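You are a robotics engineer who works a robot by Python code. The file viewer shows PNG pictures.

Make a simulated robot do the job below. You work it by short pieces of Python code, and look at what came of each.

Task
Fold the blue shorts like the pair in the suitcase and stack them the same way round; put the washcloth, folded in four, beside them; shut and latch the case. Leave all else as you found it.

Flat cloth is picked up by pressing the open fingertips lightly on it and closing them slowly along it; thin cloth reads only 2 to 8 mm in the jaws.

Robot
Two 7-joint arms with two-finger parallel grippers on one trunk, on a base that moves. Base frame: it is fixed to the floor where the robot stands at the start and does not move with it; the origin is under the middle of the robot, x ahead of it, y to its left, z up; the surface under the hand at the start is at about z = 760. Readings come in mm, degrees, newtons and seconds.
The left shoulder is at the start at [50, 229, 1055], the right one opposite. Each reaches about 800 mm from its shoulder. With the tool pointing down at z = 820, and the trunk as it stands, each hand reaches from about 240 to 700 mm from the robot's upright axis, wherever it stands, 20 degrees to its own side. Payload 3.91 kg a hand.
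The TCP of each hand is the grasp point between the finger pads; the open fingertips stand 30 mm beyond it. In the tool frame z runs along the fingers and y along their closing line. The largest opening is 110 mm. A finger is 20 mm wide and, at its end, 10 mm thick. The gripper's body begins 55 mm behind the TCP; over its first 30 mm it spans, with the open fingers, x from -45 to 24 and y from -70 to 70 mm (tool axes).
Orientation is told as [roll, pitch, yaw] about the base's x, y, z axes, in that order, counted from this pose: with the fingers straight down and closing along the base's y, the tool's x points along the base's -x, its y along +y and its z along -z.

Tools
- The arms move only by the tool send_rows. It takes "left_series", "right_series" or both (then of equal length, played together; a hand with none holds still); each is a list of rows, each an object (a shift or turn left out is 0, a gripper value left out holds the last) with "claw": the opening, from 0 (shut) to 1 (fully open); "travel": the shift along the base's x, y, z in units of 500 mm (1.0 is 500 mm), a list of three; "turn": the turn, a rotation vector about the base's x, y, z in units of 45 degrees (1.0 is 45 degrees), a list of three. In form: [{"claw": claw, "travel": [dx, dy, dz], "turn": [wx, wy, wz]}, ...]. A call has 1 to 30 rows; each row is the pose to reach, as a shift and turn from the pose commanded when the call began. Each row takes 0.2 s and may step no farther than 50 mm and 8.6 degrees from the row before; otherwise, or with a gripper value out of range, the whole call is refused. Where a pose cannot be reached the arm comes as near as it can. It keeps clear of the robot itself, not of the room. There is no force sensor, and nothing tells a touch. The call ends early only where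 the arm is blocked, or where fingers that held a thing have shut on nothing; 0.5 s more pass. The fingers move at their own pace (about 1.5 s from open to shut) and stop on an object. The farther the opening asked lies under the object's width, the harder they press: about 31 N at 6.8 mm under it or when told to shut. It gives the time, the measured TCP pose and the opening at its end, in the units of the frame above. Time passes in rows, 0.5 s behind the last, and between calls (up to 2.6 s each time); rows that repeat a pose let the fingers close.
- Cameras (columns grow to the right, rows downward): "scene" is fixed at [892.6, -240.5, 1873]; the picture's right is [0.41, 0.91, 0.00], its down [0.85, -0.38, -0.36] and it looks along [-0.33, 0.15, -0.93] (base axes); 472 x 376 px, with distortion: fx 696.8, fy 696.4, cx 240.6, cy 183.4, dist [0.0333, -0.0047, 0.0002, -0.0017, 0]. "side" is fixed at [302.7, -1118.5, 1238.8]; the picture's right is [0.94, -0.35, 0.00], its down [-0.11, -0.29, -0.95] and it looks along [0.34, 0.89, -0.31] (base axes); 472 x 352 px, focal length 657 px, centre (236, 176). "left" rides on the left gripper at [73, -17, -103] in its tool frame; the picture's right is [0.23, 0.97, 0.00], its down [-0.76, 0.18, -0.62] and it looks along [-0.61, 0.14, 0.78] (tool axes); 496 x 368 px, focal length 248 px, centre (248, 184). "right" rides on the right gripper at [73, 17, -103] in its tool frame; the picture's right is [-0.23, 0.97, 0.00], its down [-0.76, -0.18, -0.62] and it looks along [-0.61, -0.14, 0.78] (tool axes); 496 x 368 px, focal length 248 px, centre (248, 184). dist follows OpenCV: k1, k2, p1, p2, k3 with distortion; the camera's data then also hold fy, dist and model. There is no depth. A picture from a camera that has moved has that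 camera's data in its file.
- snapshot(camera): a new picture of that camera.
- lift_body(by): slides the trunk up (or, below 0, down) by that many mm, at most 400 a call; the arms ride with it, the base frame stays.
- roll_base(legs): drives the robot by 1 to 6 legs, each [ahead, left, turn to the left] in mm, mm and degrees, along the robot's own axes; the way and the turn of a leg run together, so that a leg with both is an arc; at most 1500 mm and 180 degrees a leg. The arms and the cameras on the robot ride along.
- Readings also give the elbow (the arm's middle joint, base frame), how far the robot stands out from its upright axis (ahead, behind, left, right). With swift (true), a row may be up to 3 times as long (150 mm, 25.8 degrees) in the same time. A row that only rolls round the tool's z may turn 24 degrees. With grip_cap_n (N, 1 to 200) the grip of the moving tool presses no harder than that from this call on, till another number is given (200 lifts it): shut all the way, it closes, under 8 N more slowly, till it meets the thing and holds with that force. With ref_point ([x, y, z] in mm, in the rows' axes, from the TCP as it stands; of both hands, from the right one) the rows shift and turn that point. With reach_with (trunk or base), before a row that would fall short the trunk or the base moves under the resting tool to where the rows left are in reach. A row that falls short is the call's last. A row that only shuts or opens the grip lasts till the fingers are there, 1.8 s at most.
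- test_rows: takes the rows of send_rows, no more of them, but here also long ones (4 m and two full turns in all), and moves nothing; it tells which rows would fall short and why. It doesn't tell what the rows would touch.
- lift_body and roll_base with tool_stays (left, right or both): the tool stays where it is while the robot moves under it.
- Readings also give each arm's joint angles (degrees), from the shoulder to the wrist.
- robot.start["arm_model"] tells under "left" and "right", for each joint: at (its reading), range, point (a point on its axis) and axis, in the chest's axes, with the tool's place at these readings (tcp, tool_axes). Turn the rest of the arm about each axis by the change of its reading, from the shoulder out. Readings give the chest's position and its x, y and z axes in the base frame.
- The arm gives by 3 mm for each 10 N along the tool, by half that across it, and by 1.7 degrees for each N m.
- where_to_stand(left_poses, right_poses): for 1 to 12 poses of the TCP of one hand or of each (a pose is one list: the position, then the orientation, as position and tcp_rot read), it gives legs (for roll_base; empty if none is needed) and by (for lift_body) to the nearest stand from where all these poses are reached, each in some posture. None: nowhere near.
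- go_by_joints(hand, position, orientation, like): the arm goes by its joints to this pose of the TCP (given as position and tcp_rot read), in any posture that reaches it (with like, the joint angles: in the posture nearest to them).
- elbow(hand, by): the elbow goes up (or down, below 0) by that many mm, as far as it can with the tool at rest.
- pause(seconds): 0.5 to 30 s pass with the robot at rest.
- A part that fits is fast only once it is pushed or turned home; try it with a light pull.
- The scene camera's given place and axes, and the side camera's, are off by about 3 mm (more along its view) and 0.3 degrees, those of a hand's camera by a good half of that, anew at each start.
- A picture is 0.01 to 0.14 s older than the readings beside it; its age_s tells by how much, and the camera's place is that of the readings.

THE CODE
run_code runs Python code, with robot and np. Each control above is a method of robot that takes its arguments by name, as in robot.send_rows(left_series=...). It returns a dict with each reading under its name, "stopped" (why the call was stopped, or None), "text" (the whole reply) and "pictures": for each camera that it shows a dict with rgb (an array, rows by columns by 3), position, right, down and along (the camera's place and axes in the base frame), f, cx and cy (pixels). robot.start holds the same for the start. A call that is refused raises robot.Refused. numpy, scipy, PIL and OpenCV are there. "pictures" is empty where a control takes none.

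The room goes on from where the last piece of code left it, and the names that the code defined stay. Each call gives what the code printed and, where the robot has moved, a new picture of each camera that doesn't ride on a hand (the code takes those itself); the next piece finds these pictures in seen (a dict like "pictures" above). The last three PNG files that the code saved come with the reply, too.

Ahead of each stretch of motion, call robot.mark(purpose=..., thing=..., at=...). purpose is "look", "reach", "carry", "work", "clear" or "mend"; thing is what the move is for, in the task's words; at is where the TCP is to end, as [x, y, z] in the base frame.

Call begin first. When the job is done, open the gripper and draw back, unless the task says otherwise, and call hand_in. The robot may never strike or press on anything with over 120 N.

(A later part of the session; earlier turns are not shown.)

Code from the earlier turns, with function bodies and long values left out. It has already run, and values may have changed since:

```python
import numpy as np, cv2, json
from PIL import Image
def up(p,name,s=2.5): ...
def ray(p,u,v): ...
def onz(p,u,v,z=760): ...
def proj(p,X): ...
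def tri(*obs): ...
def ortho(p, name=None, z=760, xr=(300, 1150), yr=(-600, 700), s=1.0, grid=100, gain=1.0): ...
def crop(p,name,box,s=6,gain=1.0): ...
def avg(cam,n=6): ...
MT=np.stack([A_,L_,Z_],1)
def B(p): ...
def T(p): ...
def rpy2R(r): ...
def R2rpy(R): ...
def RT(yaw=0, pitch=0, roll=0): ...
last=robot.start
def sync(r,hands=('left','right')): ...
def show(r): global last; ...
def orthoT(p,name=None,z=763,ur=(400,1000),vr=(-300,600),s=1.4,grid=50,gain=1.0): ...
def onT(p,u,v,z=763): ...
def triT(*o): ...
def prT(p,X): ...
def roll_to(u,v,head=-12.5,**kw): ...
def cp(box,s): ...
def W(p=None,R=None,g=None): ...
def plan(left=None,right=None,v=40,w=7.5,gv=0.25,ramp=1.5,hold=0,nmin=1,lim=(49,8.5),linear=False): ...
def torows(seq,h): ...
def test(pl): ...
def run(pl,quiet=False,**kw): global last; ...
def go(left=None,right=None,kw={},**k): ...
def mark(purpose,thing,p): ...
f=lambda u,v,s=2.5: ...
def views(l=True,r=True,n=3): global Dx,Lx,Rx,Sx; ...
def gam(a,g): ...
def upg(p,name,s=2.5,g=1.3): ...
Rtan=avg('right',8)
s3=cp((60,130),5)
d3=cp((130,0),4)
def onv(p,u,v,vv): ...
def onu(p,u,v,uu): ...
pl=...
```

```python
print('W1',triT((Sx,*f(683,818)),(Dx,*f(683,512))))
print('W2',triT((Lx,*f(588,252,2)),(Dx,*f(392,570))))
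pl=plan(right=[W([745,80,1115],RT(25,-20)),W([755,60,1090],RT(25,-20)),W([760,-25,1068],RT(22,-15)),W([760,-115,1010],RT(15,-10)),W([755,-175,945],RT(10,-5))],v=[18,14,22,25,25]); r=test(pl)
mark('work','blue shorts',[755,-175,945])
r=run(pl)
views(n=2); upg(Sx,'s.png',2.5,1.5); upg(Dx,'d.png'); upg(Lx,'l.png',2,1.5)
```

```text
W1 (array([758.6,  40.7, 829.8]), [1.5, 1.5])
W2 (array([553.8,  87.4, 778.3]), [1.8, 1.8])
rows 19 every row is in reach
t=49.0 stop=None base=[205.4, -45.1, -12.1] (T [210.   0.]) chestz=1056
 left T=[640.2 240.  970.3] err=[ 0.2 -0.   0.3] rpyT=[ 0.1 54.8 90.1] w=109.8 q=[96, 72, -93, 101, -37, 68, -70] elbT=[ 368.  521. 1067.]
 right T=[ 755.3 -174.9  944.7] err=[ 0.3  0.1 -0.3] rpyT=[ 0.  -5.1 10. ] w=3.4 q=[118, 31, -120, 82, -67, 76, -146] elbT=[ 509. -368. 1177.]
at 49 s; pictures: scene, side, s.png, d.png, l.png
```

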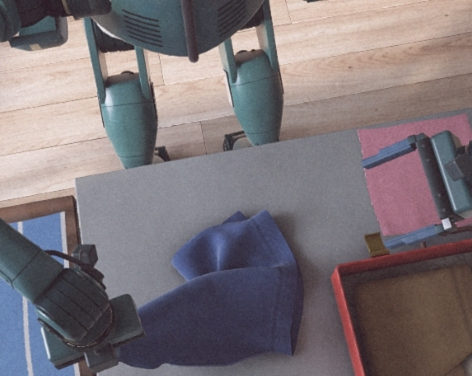

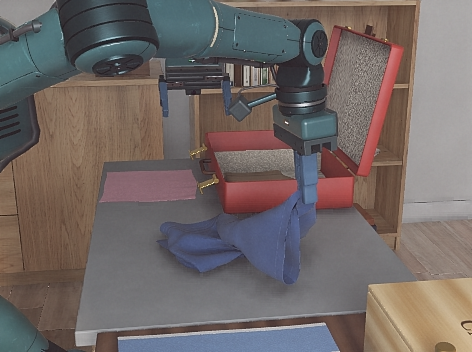

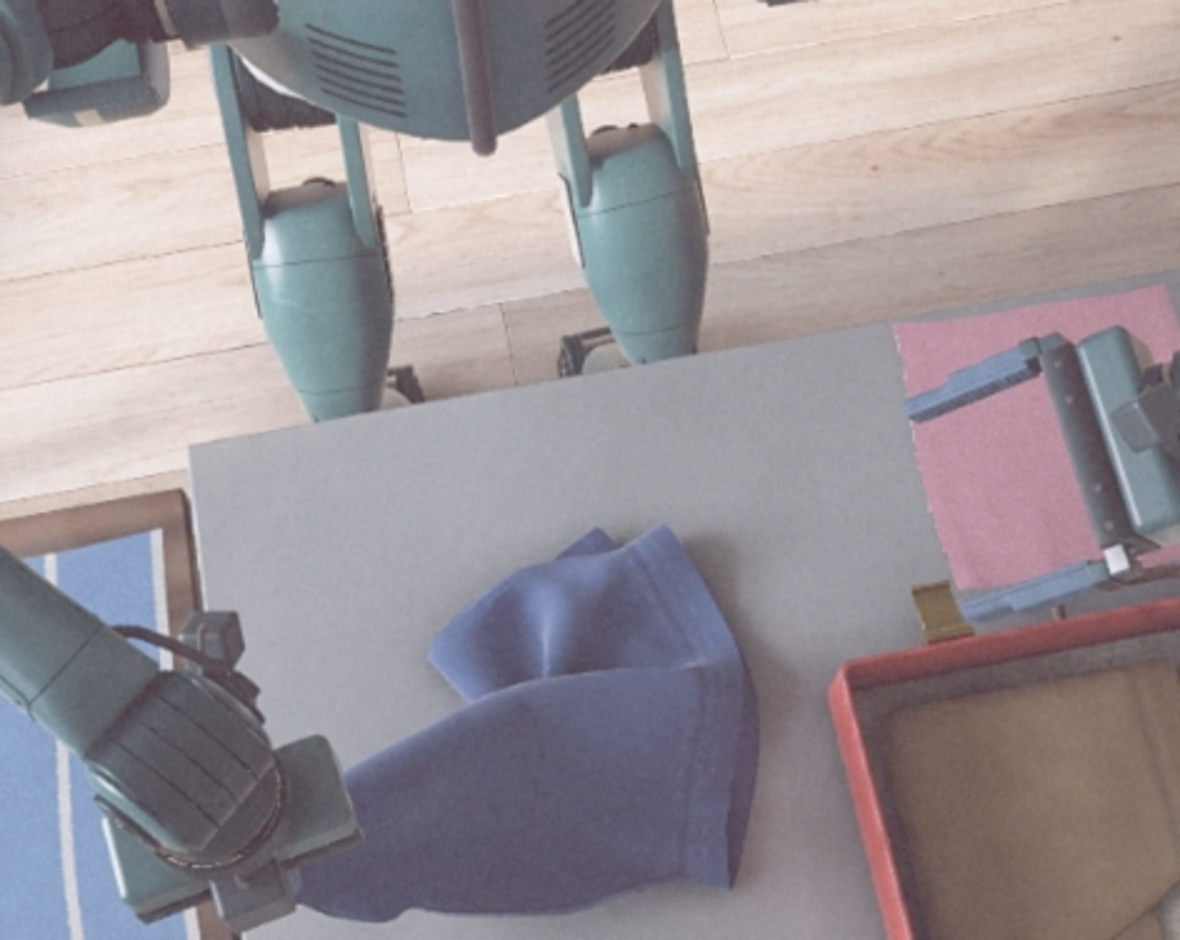

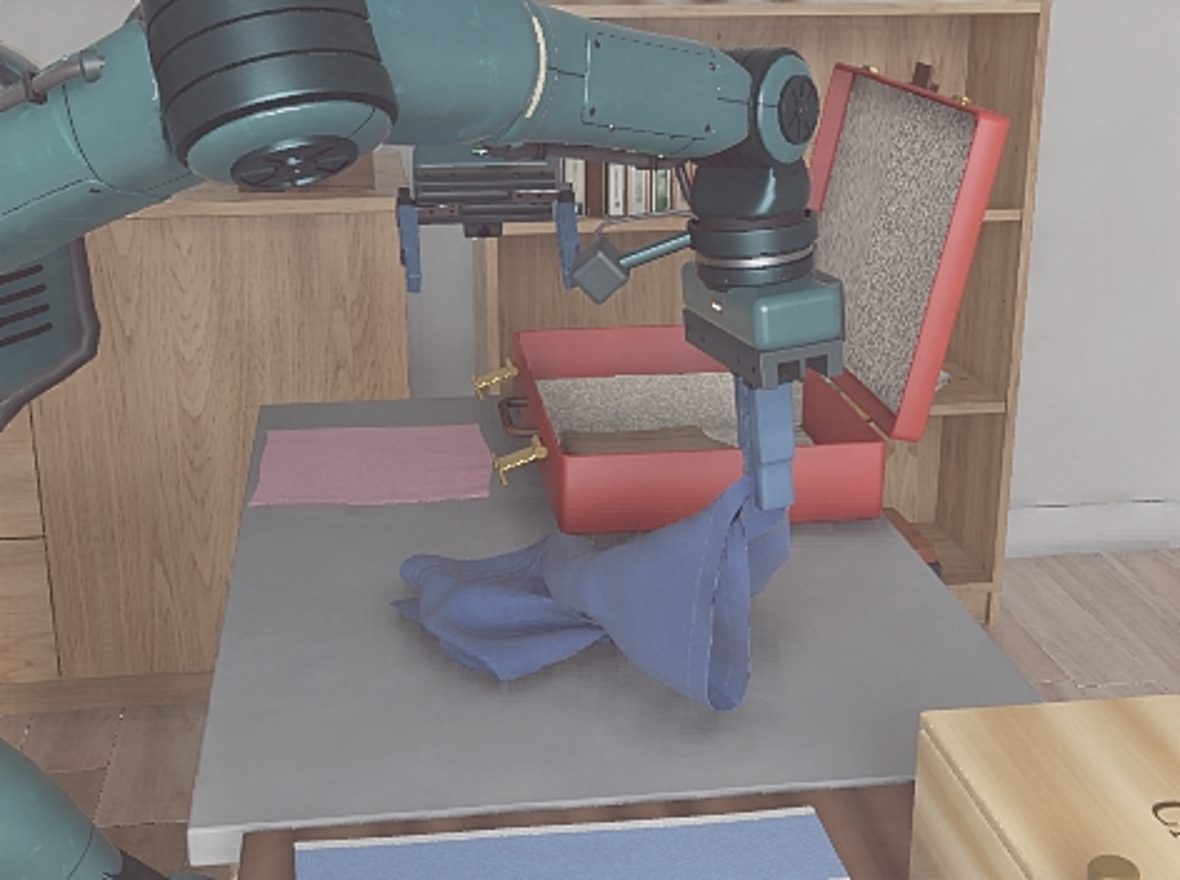

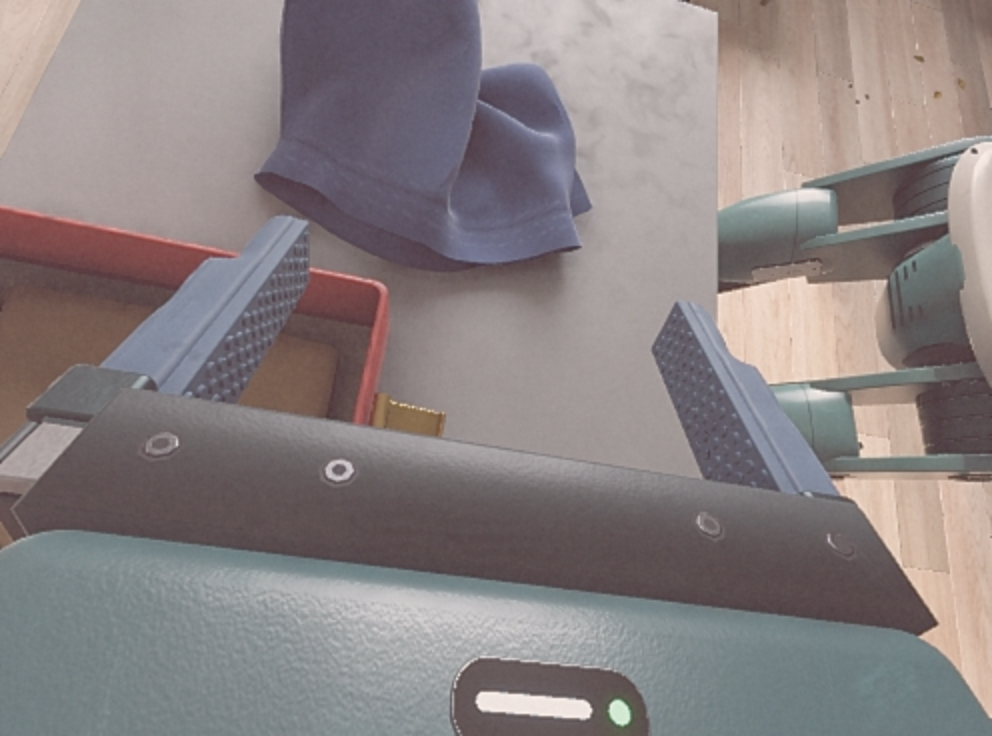

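```python
print('W1',triT((Sx,*f(730,888)),(Lx,*f(254,178,2))))
La=Lx; Sa=Sx
pl=plan(left=[W([740,110,920],RT(90,20),0.7),W([778,55,860],RT(90,0),0.55)]); r=test(pl)
mark('reach','blue shorts',[778,55,860])
r=run(pl)
views(n=3); upg(Lx,'l.png',2.5,1.6)
def tooloverlay(p,h,name,pts=None,s=2.5,g=1.5):
    im=cv2.resize(gam(p['rgb'],g),None,fx=s,fy=s,interpolation=cv2.INTER_CUBIC)
    P0=np.array(last[h+'_position']); R=rpy2R(last[h+'_tcp_rot']); w=last[h+'_gripper_width']/2
    for sy in (-1,1):
        for x in (-10,10):
            uv=(proj(p,P0+R@np.array([x,sy*w,30]))+.5)*s; cv2.circle(im,tuple(int(a) for a in uv),3,(0,255,0),-1)
    for q in (pts or []):
        uv=(proj(p,B(q))+.5)*s; cv2.circle(im,tuple(int(a) for a in uv),4,(255,0,0),-1)
    Image.fromarray(im).save(name)
tooloverlay(Lx,'left','l.png')
```

```text
W1 (array([799. ,  68.2, 750. ]), [3.5, 3.5])
rows 9 every row is in reach
t=51.4 stop=None base=[205.4, -45.1, -12.1] (T [210.   0.]) chestz=1055
 left T=[778.3  55.2 860. ] err=[0.3 0.2 0. ] rpyT=[ 0.1  0.  90.1] w=62.3 q=[100, 8, -112, 59, -70, 78, -43] elbT=[ 562.  257. 1104.]
 right T=[ 755.4 -174.8  945.1] err=[0.4 0.2 0.1] rpyT=[ 0.  -5.1  9.8] w=3.4 q=[118, 31, -120, 82, -67, 76, -146] elbT=[ 509. -368. 1176.]
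at 51 s; pictures: scene, side, l.png
```

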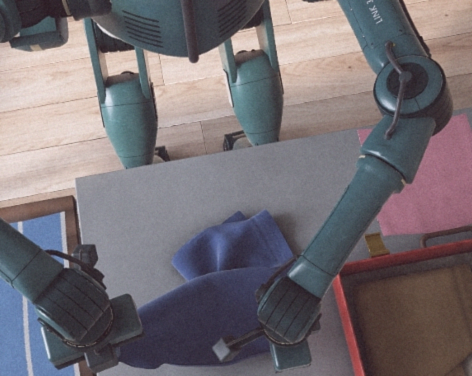

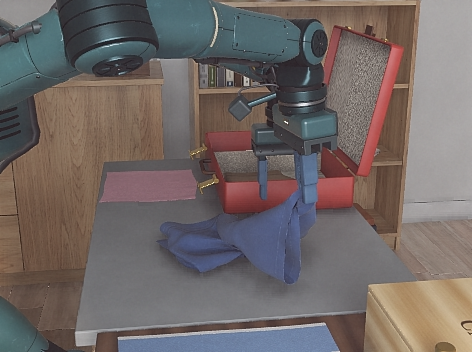

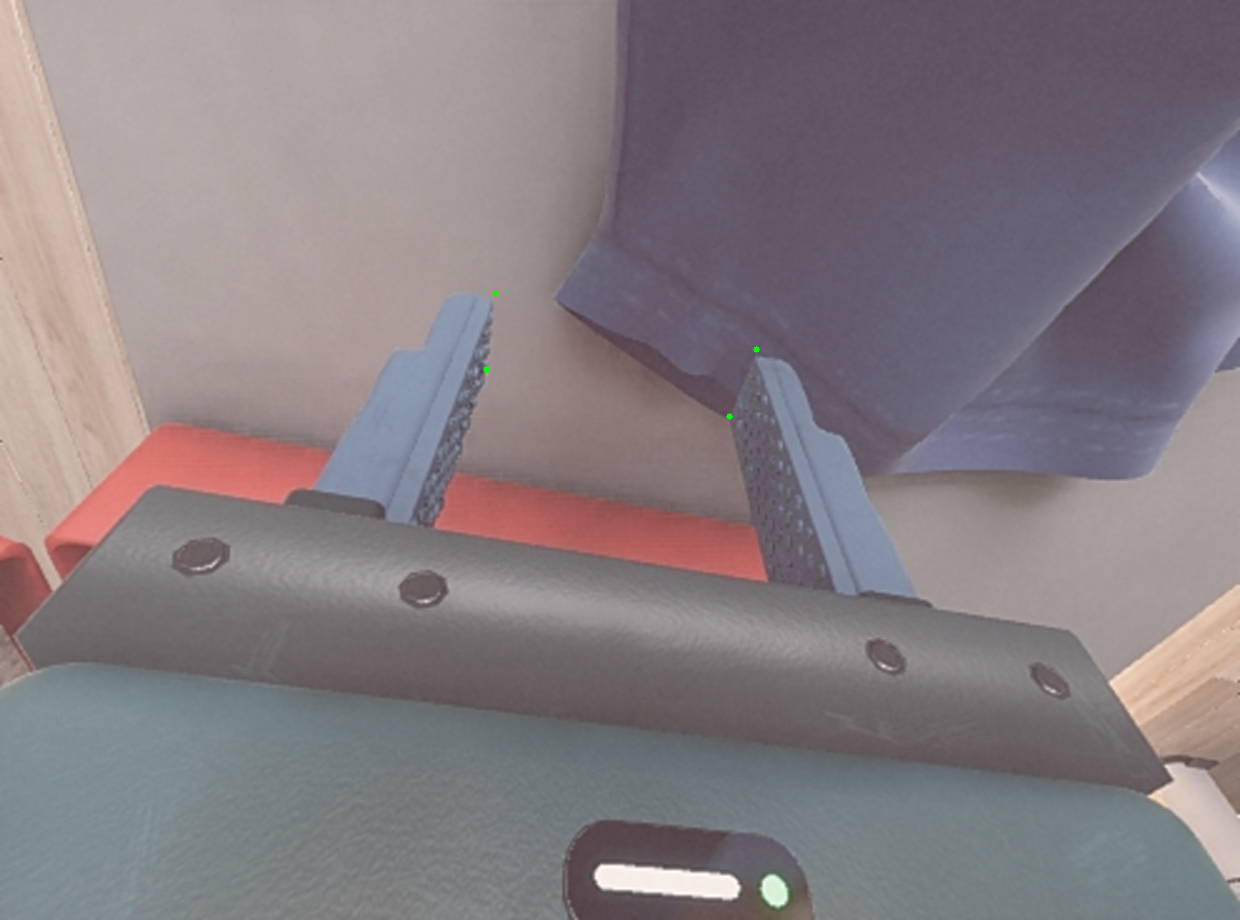

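```python
print('W1',triT((Lx,*f(554,297)),(La,*f(254,178,2))))
print('band end',triT((Lx,*f(603,222)),(La,*f(280,141,2))))
print('W2',triT((Lx,*f(1150,477)),(La,*f(581,247,2))))
orthoT(Lx,'o1.png',z=762,ur=(680,860),vr=(-40,140),s=5,gain=1.6,grid=20)
```

```text
W1 (array([797.5,  75.8, 758.7]), [0.6, 0.6])
band end (array([786.5,  45.2, 764.3]), [0.3, 0.3])
W2 (array([561.7,  85.9, 780.2]), [0.1, 0.1])
at 51 s; pictures: o1.png
```

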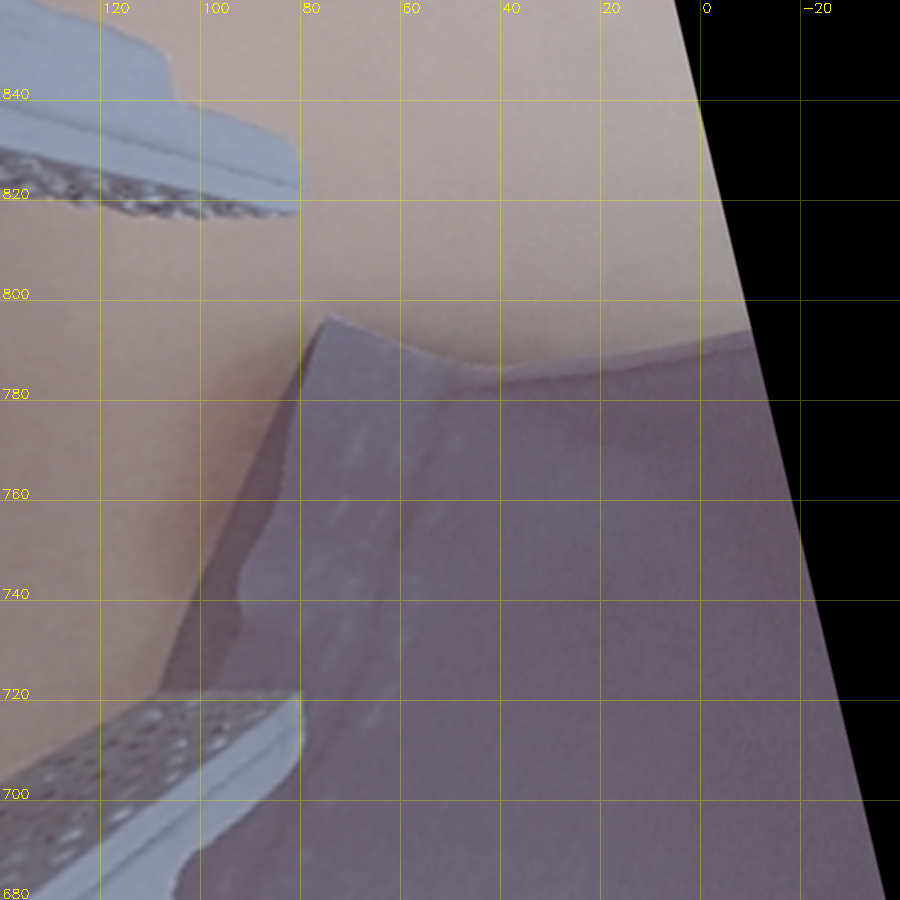

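```python
mark('reach','blue shorts',[782,64,791])
r=go(left=[W([782,64,805],RT(77,0,5)),W([782,64,791])],v=[30,8])
Lx=avg('left',2); tooloverlay(Lx,'left','l.png',s=2)
```

```text
t=52.5 stop=None base=[205.4, -45.1, -12.1] (T [210.   0.]) chestz=1055
 left T=[782.7  63.6 791.2] err=[ 0.7 -0.4  0.2] rpyT=[ 5.3  0.1 76.7] w=62.3 q=[91, 4, -112, 48, -71, 79, -63] elbT=[ 567.  236. 1054.]
 right T=[ 755.3 -175.   945. ] err=[0.3 0.  0. ] rpyT=[ 0.  -5.1  9.8] w=3.4 q=[118, 31, -120, 82, -67, 76, -146] elbT=[ 509. -368. 1176.]
at 53 s; pictures: scene, side, l.png
```

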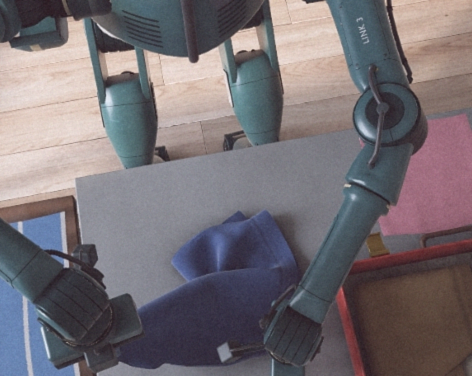

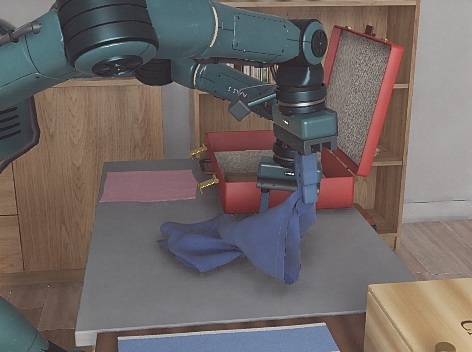

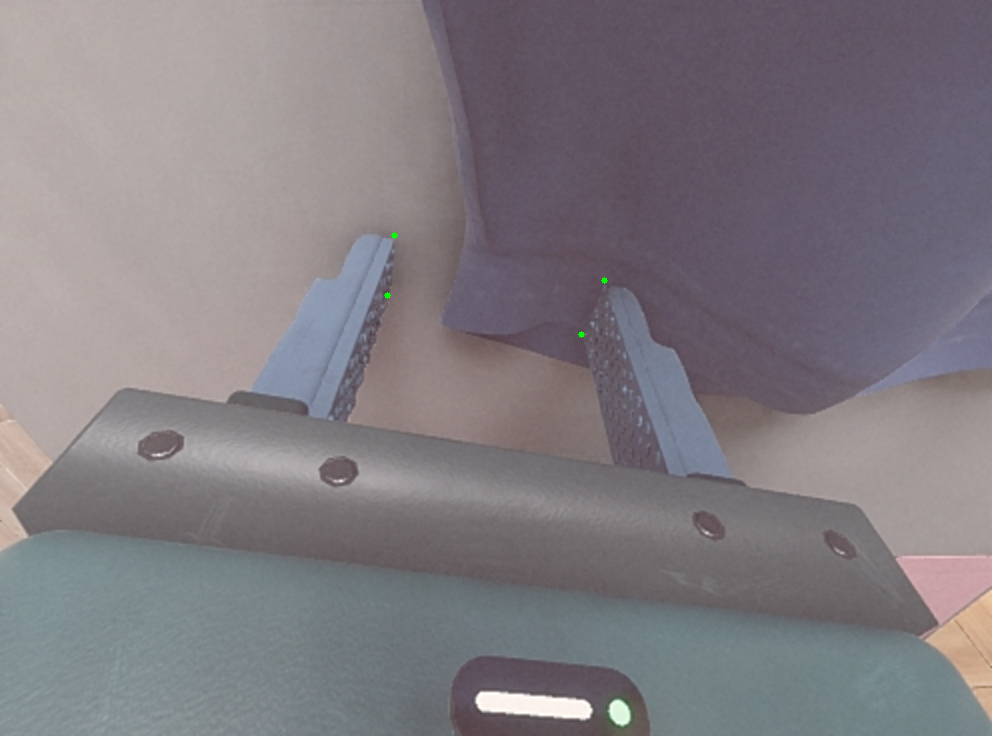

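```python
r=go(left=[W([782,63,787])],v=5)
```

```text
t=53.4 stop=None base=[205.4, -45.0, -12.1] (T [210.   1.]) chestz=1055
 left T=[782.3  63.6 789.7] err=[0.3 0.6 2.7] rpyT=[ 4.9  0.  77.1] w=61.9 q=[91, 4, -112, 48, -71, 79, -62] elbT=[ 567.  236. 1053.]
 right T=[ 754.6 -174.8  945.5] err=[-0.4  0.2  0.5] rpyT=[-0.  -5.2  9.8] w=3.4 q=[118, 31, -120, 82, -67, 76, -146] elbT=[ 509. -368. 1176.]
at 53 s; pictures: scene, side
```

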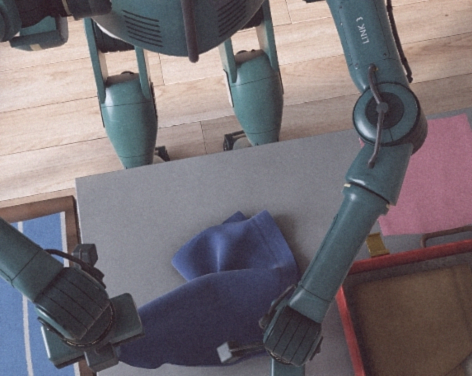

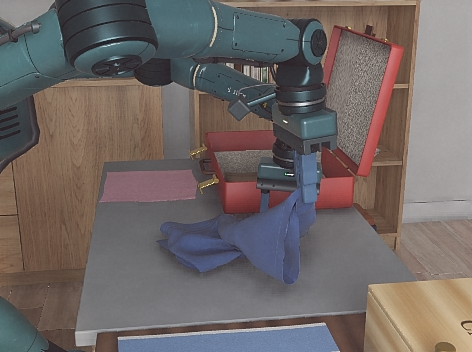

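```python
mark('work','blue shorts',[782,63,788])
r=go(left=[W([782,63,787],RT(77,0,2),0.0)],gv=0.07,hold=1,ramp=0.5)
Lx=avg('left',2); tooloverlay(Lx,'left','l.png',s=2)
```

```text
t=55.5 stop=None base=[205.4, -45.1, -12.1] (T [210.   0.]) chestz=1055
 left T=[782.3  62.3 789.6] err=[ 0.3 -0.7  2.6] rpyT=[ 2.3  0.  76.9] w=6.5 q=[92, 6, -113, 52, -73, 76, -60] elbT=[ 566.  245. 1058.]
 right T=[ 754.8 -175.2  945.4] err=[-0.2 -0.2  0.4] rpyT=[-0.  -5.2  9.8] w=3.4 q=[118, 31, -120, 82, -67, 76, -146] elbT=[ 509. -368. 1176.]
at 56 s; pictures: scene, side, l.png
```

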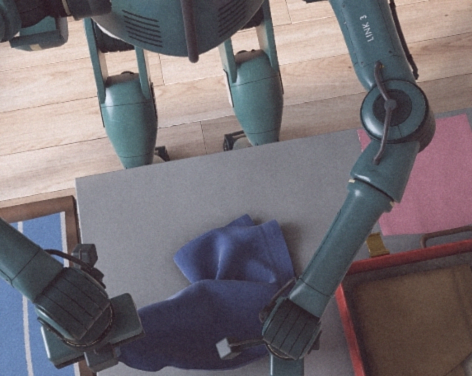

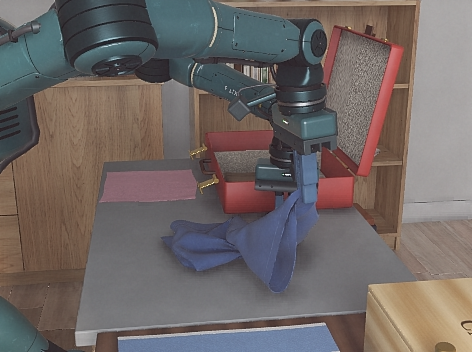

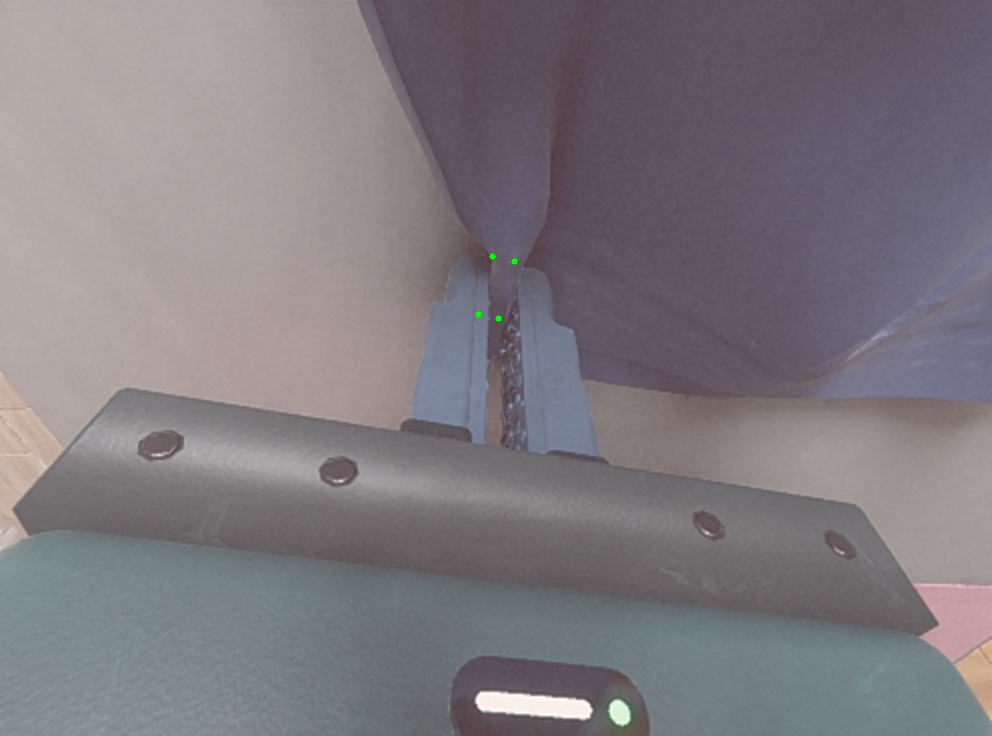

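```python
pl=plan(left=[W([775,66,830],RT(80,0,0)),W([720,88,1010],RT(88)),W([620,92,1160],RT(90,0,-12)),W([545,92,1205],RT(90,0,-15))],
        right=[W([752,-180,955]),W([712,-192,1050],RT(5,-8)),W([620,-196,1160],RT(0,-12)),W([545,-196,1205],RT(0,-15))],v=[20,35,28,14])
r=test(pl)
for h in pl: print(h,T(pl[h][-1][1][:,2]).round(2))
print([round(np.linalg.norm((a[0]+a[1][:,2]*25)-(b[0]+b[1][:,2]*25))) for a,b in zip(pl['left'],pl['right'])])
```

```text
rows 22 every row is in reach
left [ 0.26 -0.   -0.97]
right [ 0.26 -0.   -0.97]
[285, 280, 276, 274, 274, 276, 280, 282, 283, 284, 285, 286, 287, 288, 288, 288, 288, 288, 288, 288, 288, 288]
at 56 s; pictures: scene, side
```

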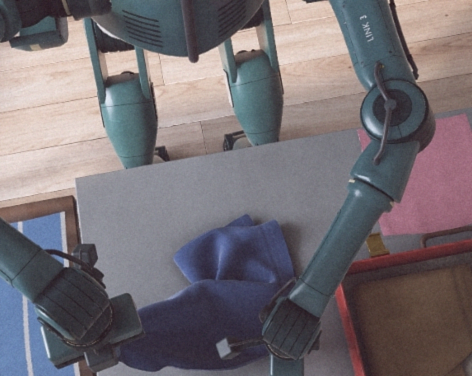

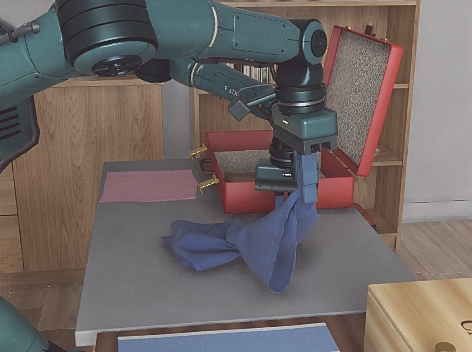

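```python
mark('work','blue shorts',[545,92,1205])
r=run(pl)
views(n=1); upg(Sx,'s.png',2.5,1.5); upg(Dx,'d.png'); upg(Lx,'l.png',2,1.5)
```

```text
t=60.4 stop=None base=[205.4, -45.1, -12.1] (T [210.   0.]) chestz=1055
 left T=[ 544.7   91.8 1204.5] err=[-0.3 -0.2 -0.5] rpyT=[-15.1   0.   89.9] w=6.1 q=[147, 28, -93, 97, -51, 102, -19] elbT=[ 411.  364. 1290.]
 right T=[ 545.2 -196.2 1205. ] err=[ 0.2 -0.2  0. ] rpyT=[ -0.1 -14.7   0.1] w=3.4 q=[159, 45, -108, 103, -49, 103, -123] elbT=[ 353. -431. 1270.]
at 61 s; pictures: scene, side, s.png, d.png, l.png
```

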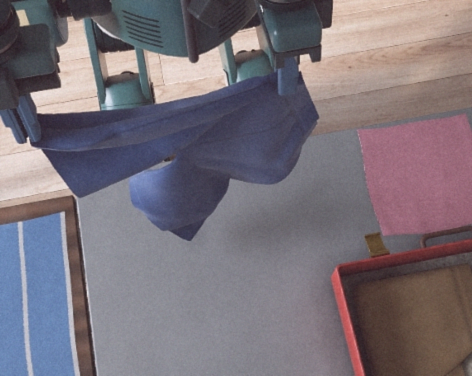

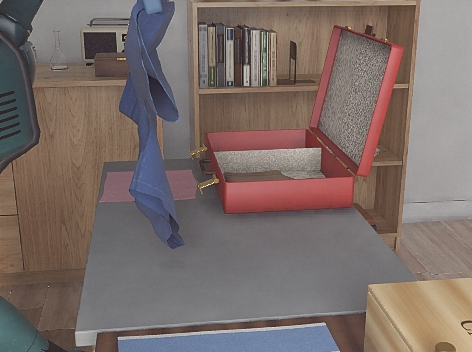

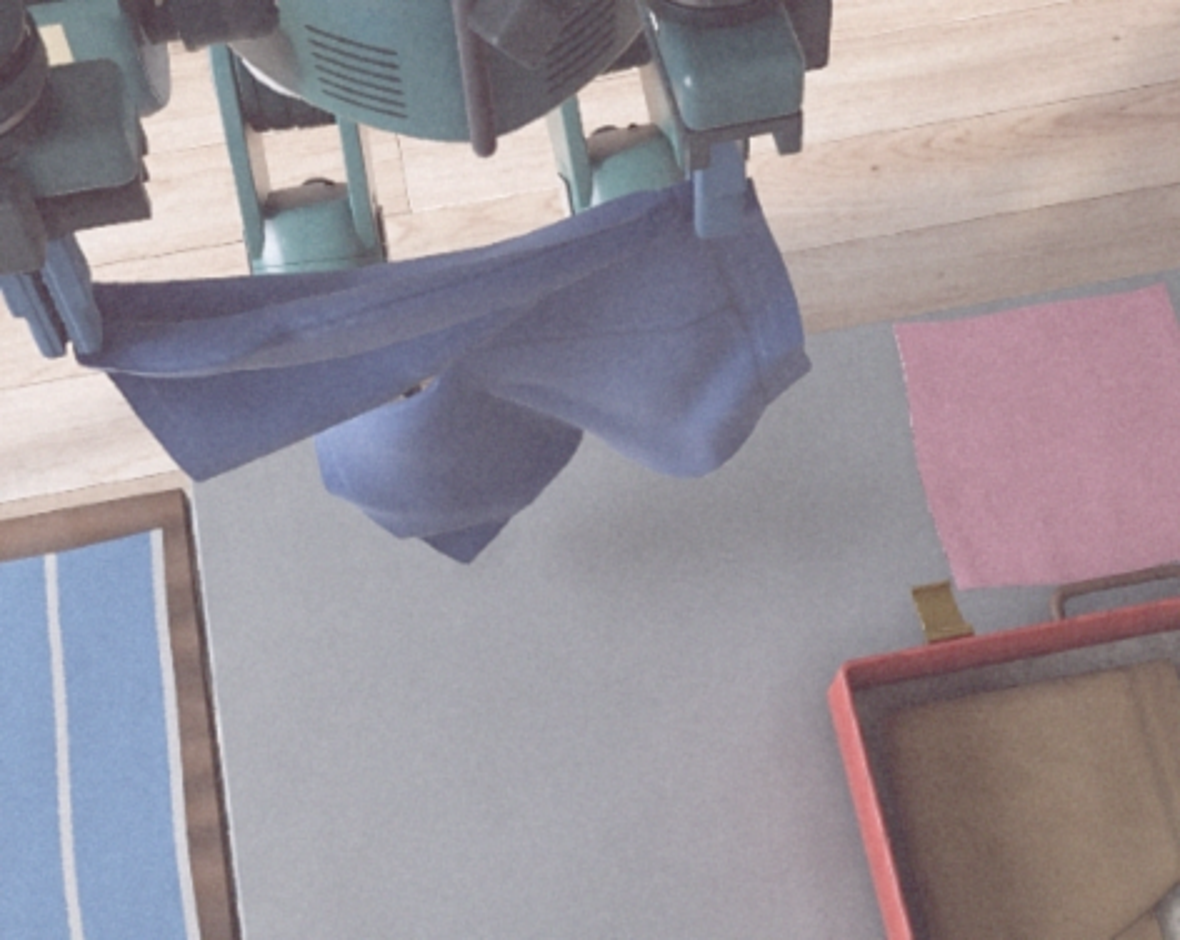

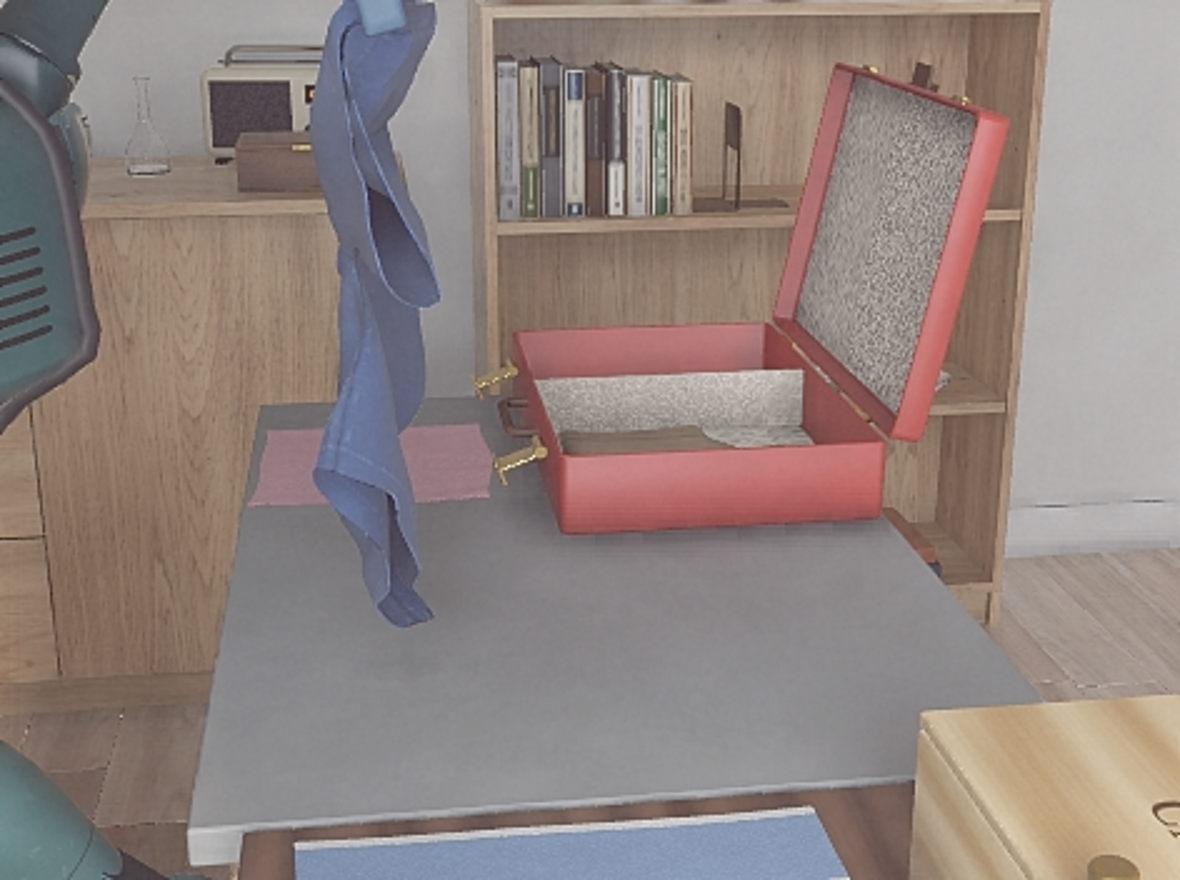

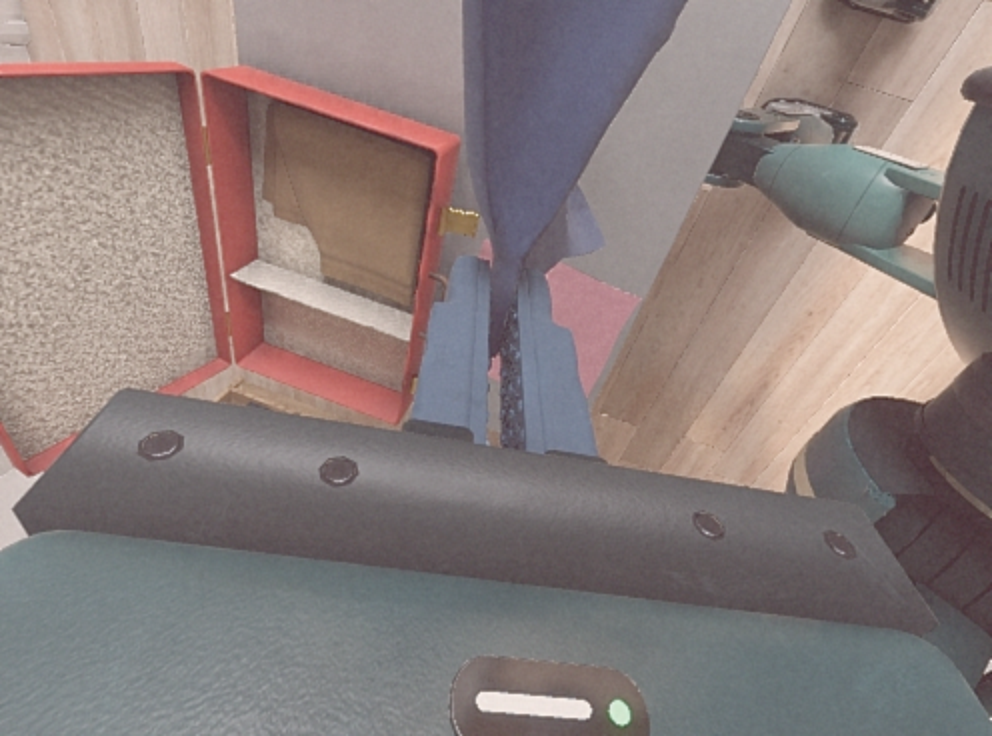

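```python
views(n=1)
def planeview(p,name,u0=550,vr=(-280,220),zr=(750,1220),s=2,g=1.6):
    zs=np.arange(zr[1],zr[0],-1/s); vs=np.arange(vr[1],vr[0],-1/s); V,Zz=np.meshgrid(vs,zs)
    X=np.stack([np.full_like(V,u0),V,Zz],-1)@MT.T; uv=proj(p,X).astype(np.float32)
    im=gam(cv2.remap(p['rgb'],uv[...,0],uv[...,1],cv2.INTER_CUBIC),g); im=np.ascontiguousarray(im)
    for z in range(800,zr[1],100): cv2.putText(im,'-%d'%z,(0,int((zr[1]-z)*s)+4),0,.5,(255,255,0),1)
    for v in range(-200,vr[1],100): cv2.putText(im,'|%d'%v,(int((vr[1]-v)*s),14),0,.5,(255,255,0),1)
    Image.fromarray(im).save(name)
planeview(Sx,'o1.png'); crop(Dx,'d.png',(90,0,210,270),4,1.3); upg(Rx,'r.png',2,1.5)
```

```text
at 64 s; pictures: o1.png, d.png, r.png
```

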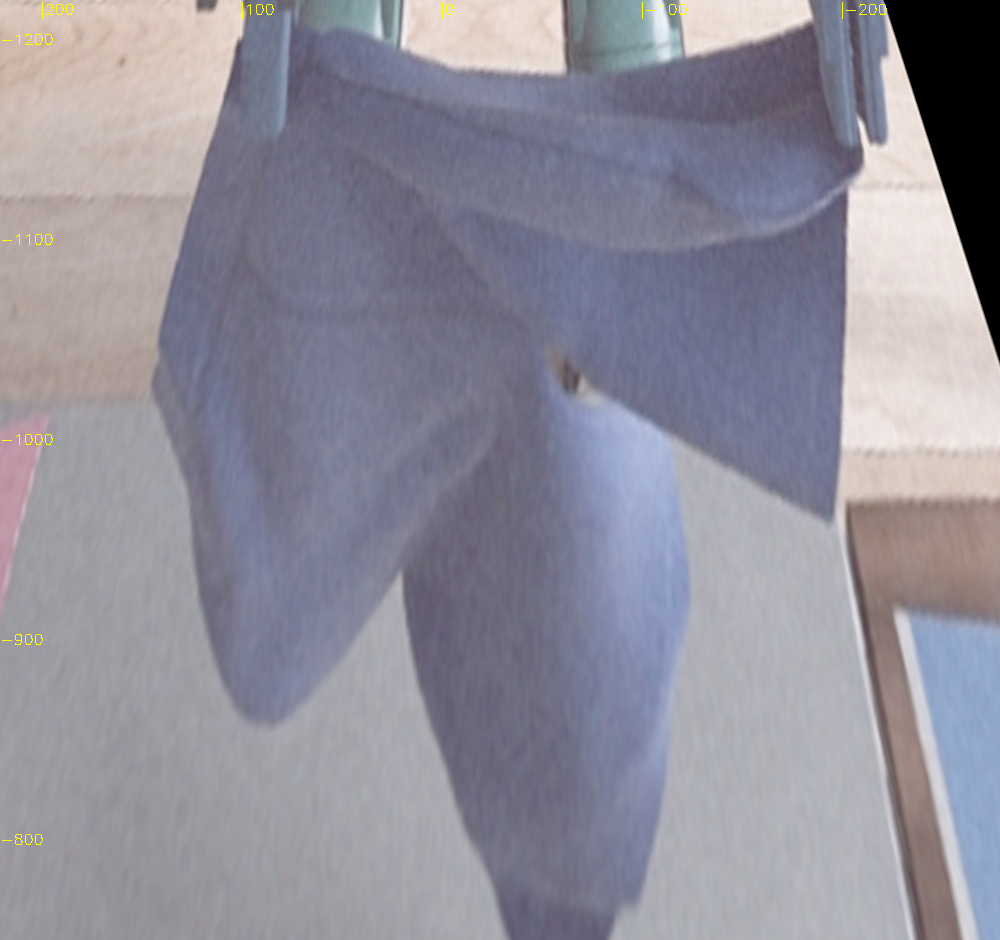

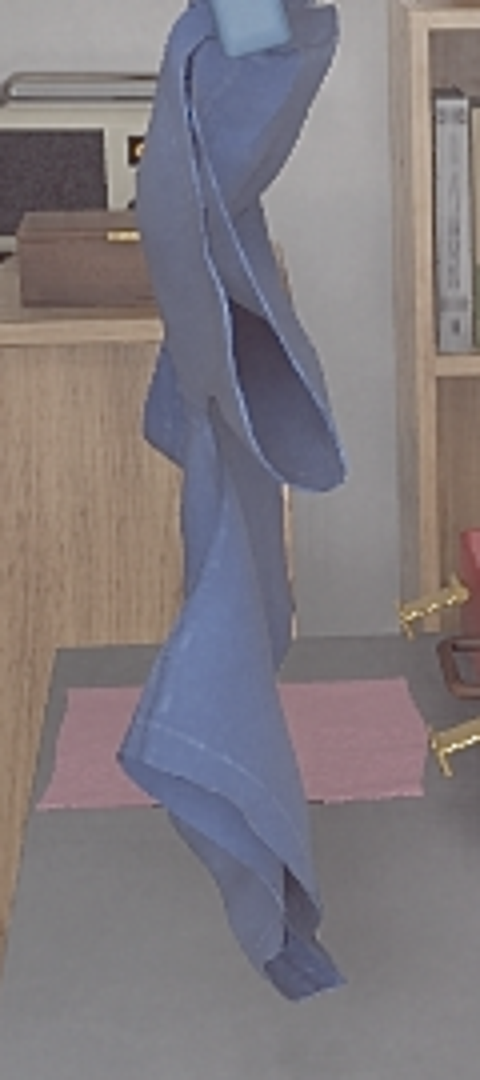

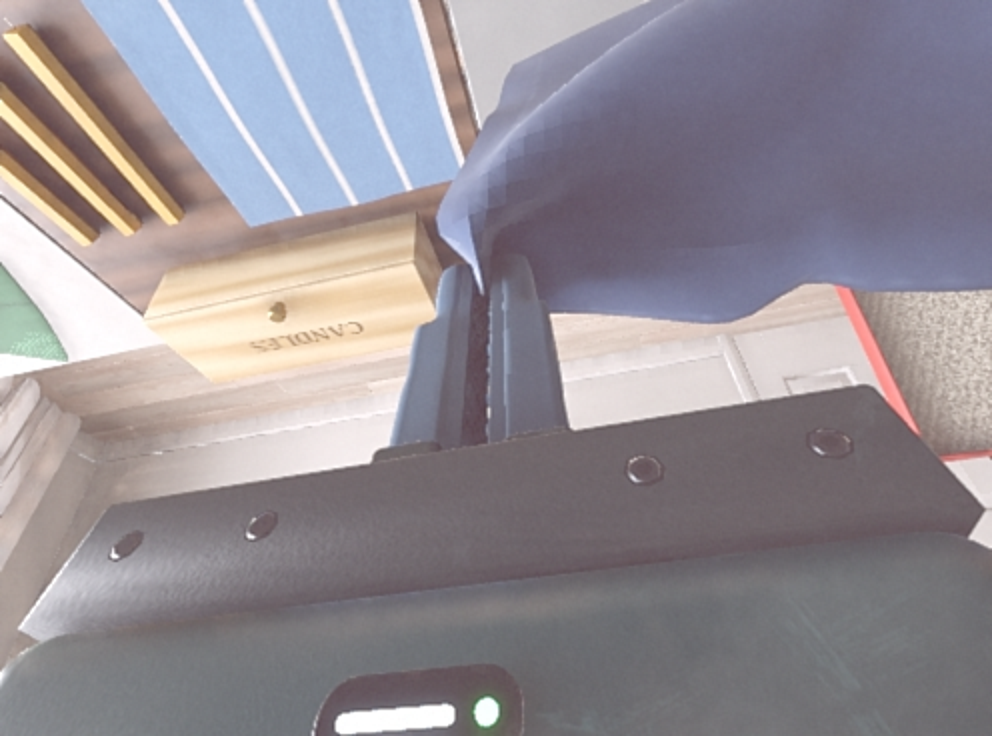

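```python
print('B2',triT((Sx,*f(468,562)),(Dx,90+340/4,985/4)))
def tip(p,R,d=28): return np.array(p,float)-T(R[:,2])*d   # TCP for a given fingertip point
def WT(p,R,g=None,d=30): return W(tip(p,R,d),R,g)
Lw=[WT([700,50,1185],RT(90,0,-25)),WT([835,15,1165],RT(90,0,-35)),WT([838,30,1115],RT(90,0,-35)),WT([800,70,1000],RT(95,0,-28)),WT([670,98,870],RT(100,0,-10)),WT([570,104,790],RT(100,0,5)),WT([535,104,768],RT(100,0,10))]
Rw=[WT([720,-248,1185],RT(0,-28)),WT([880,-282,1165],RT(0,-40)),WT([865,-270,1115],RT(0,-38)),WT([765,-230,1000],RT(0,-28)),WT([610,-198,872],RT(0,-10)),WT([503,-190,792],RT(0,5)),WT([468,-190,770],RT(0,10))]
pl=plan(left=Lw,right=Rw,v=[30,24,16,28,32,28,16],ramp=4)
r=test(pl)
def span(pl): return [round(np.linalg.norm((a[0]+a[1][:,2]*28)-(b[0]+b[1][:,2]*28))) for a,b in zip(pl['left'],pl['right'])]
print(span(pl))
```

```text
B2 (array([574.4, -58.8, 806.8]), [4.5, 4.5])
rows 38 every row is in reach
[288, 289, 291, 293, 295, 297, 298, 299, 299, 300, 300, 300, 300, 300, 300, 301, 301, 301, 301, 301, 301, 301, 302, 303, 303, 303, 302, 302, 302, 302, 302, 302, 302, 302, 302, 302, 302, 302]
at 66 s; pictures: scene, side
```

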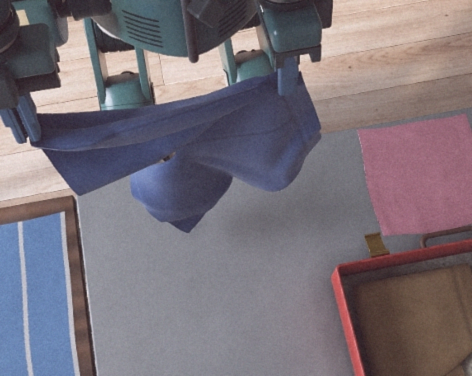

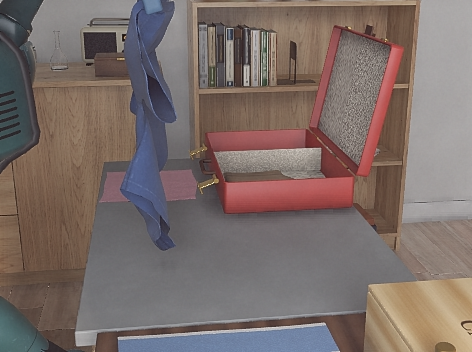

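```python
mark('work','blue shorts',tip([468,-190,770],RT(0,10),30))
r=run(plan(left=Lw[:3],right=Rw[:3],v=[30,24,14],ramp=4),quiet=True)
if not r['stopped']:
    Dm=robot.snapshot(camera='side')['pictures']['side']
    r=run(plan(left=Lw[3:],right=Rw[3:],v=[28,32,28,16],ramp=3))
views(n=2); upg(Dm,'d0.png',2); upg(Sx,'s.png',2.5,1.5); upg(Dx,'d.png')
```

```text
t=75.5 stop=None base=[205.4, -45.1, -12.2] (T [210.   0.]) chestz=1056
 left T=[540.3 104.5 797.8] err=[ 0.2 -0.4  0.3] rpyT=[  9.9   0.  100.1] w=6.1 q=[106, 30, -122, 119, -77, 62, -1] elbT=[ 525.  373. 1122.]
 right T=[ 473.2 -189.4  800.2] err=[-0.   0.6  0.7] rpyT=[ 0.4  9.5 -0.2] w=3.4 q=[107, 54, -125, 138, -89, 69, -100] elbT=[ 454. -464. 1102.]
at 76 s; pictures: scene, side, d0.png, s.png, d.png
```

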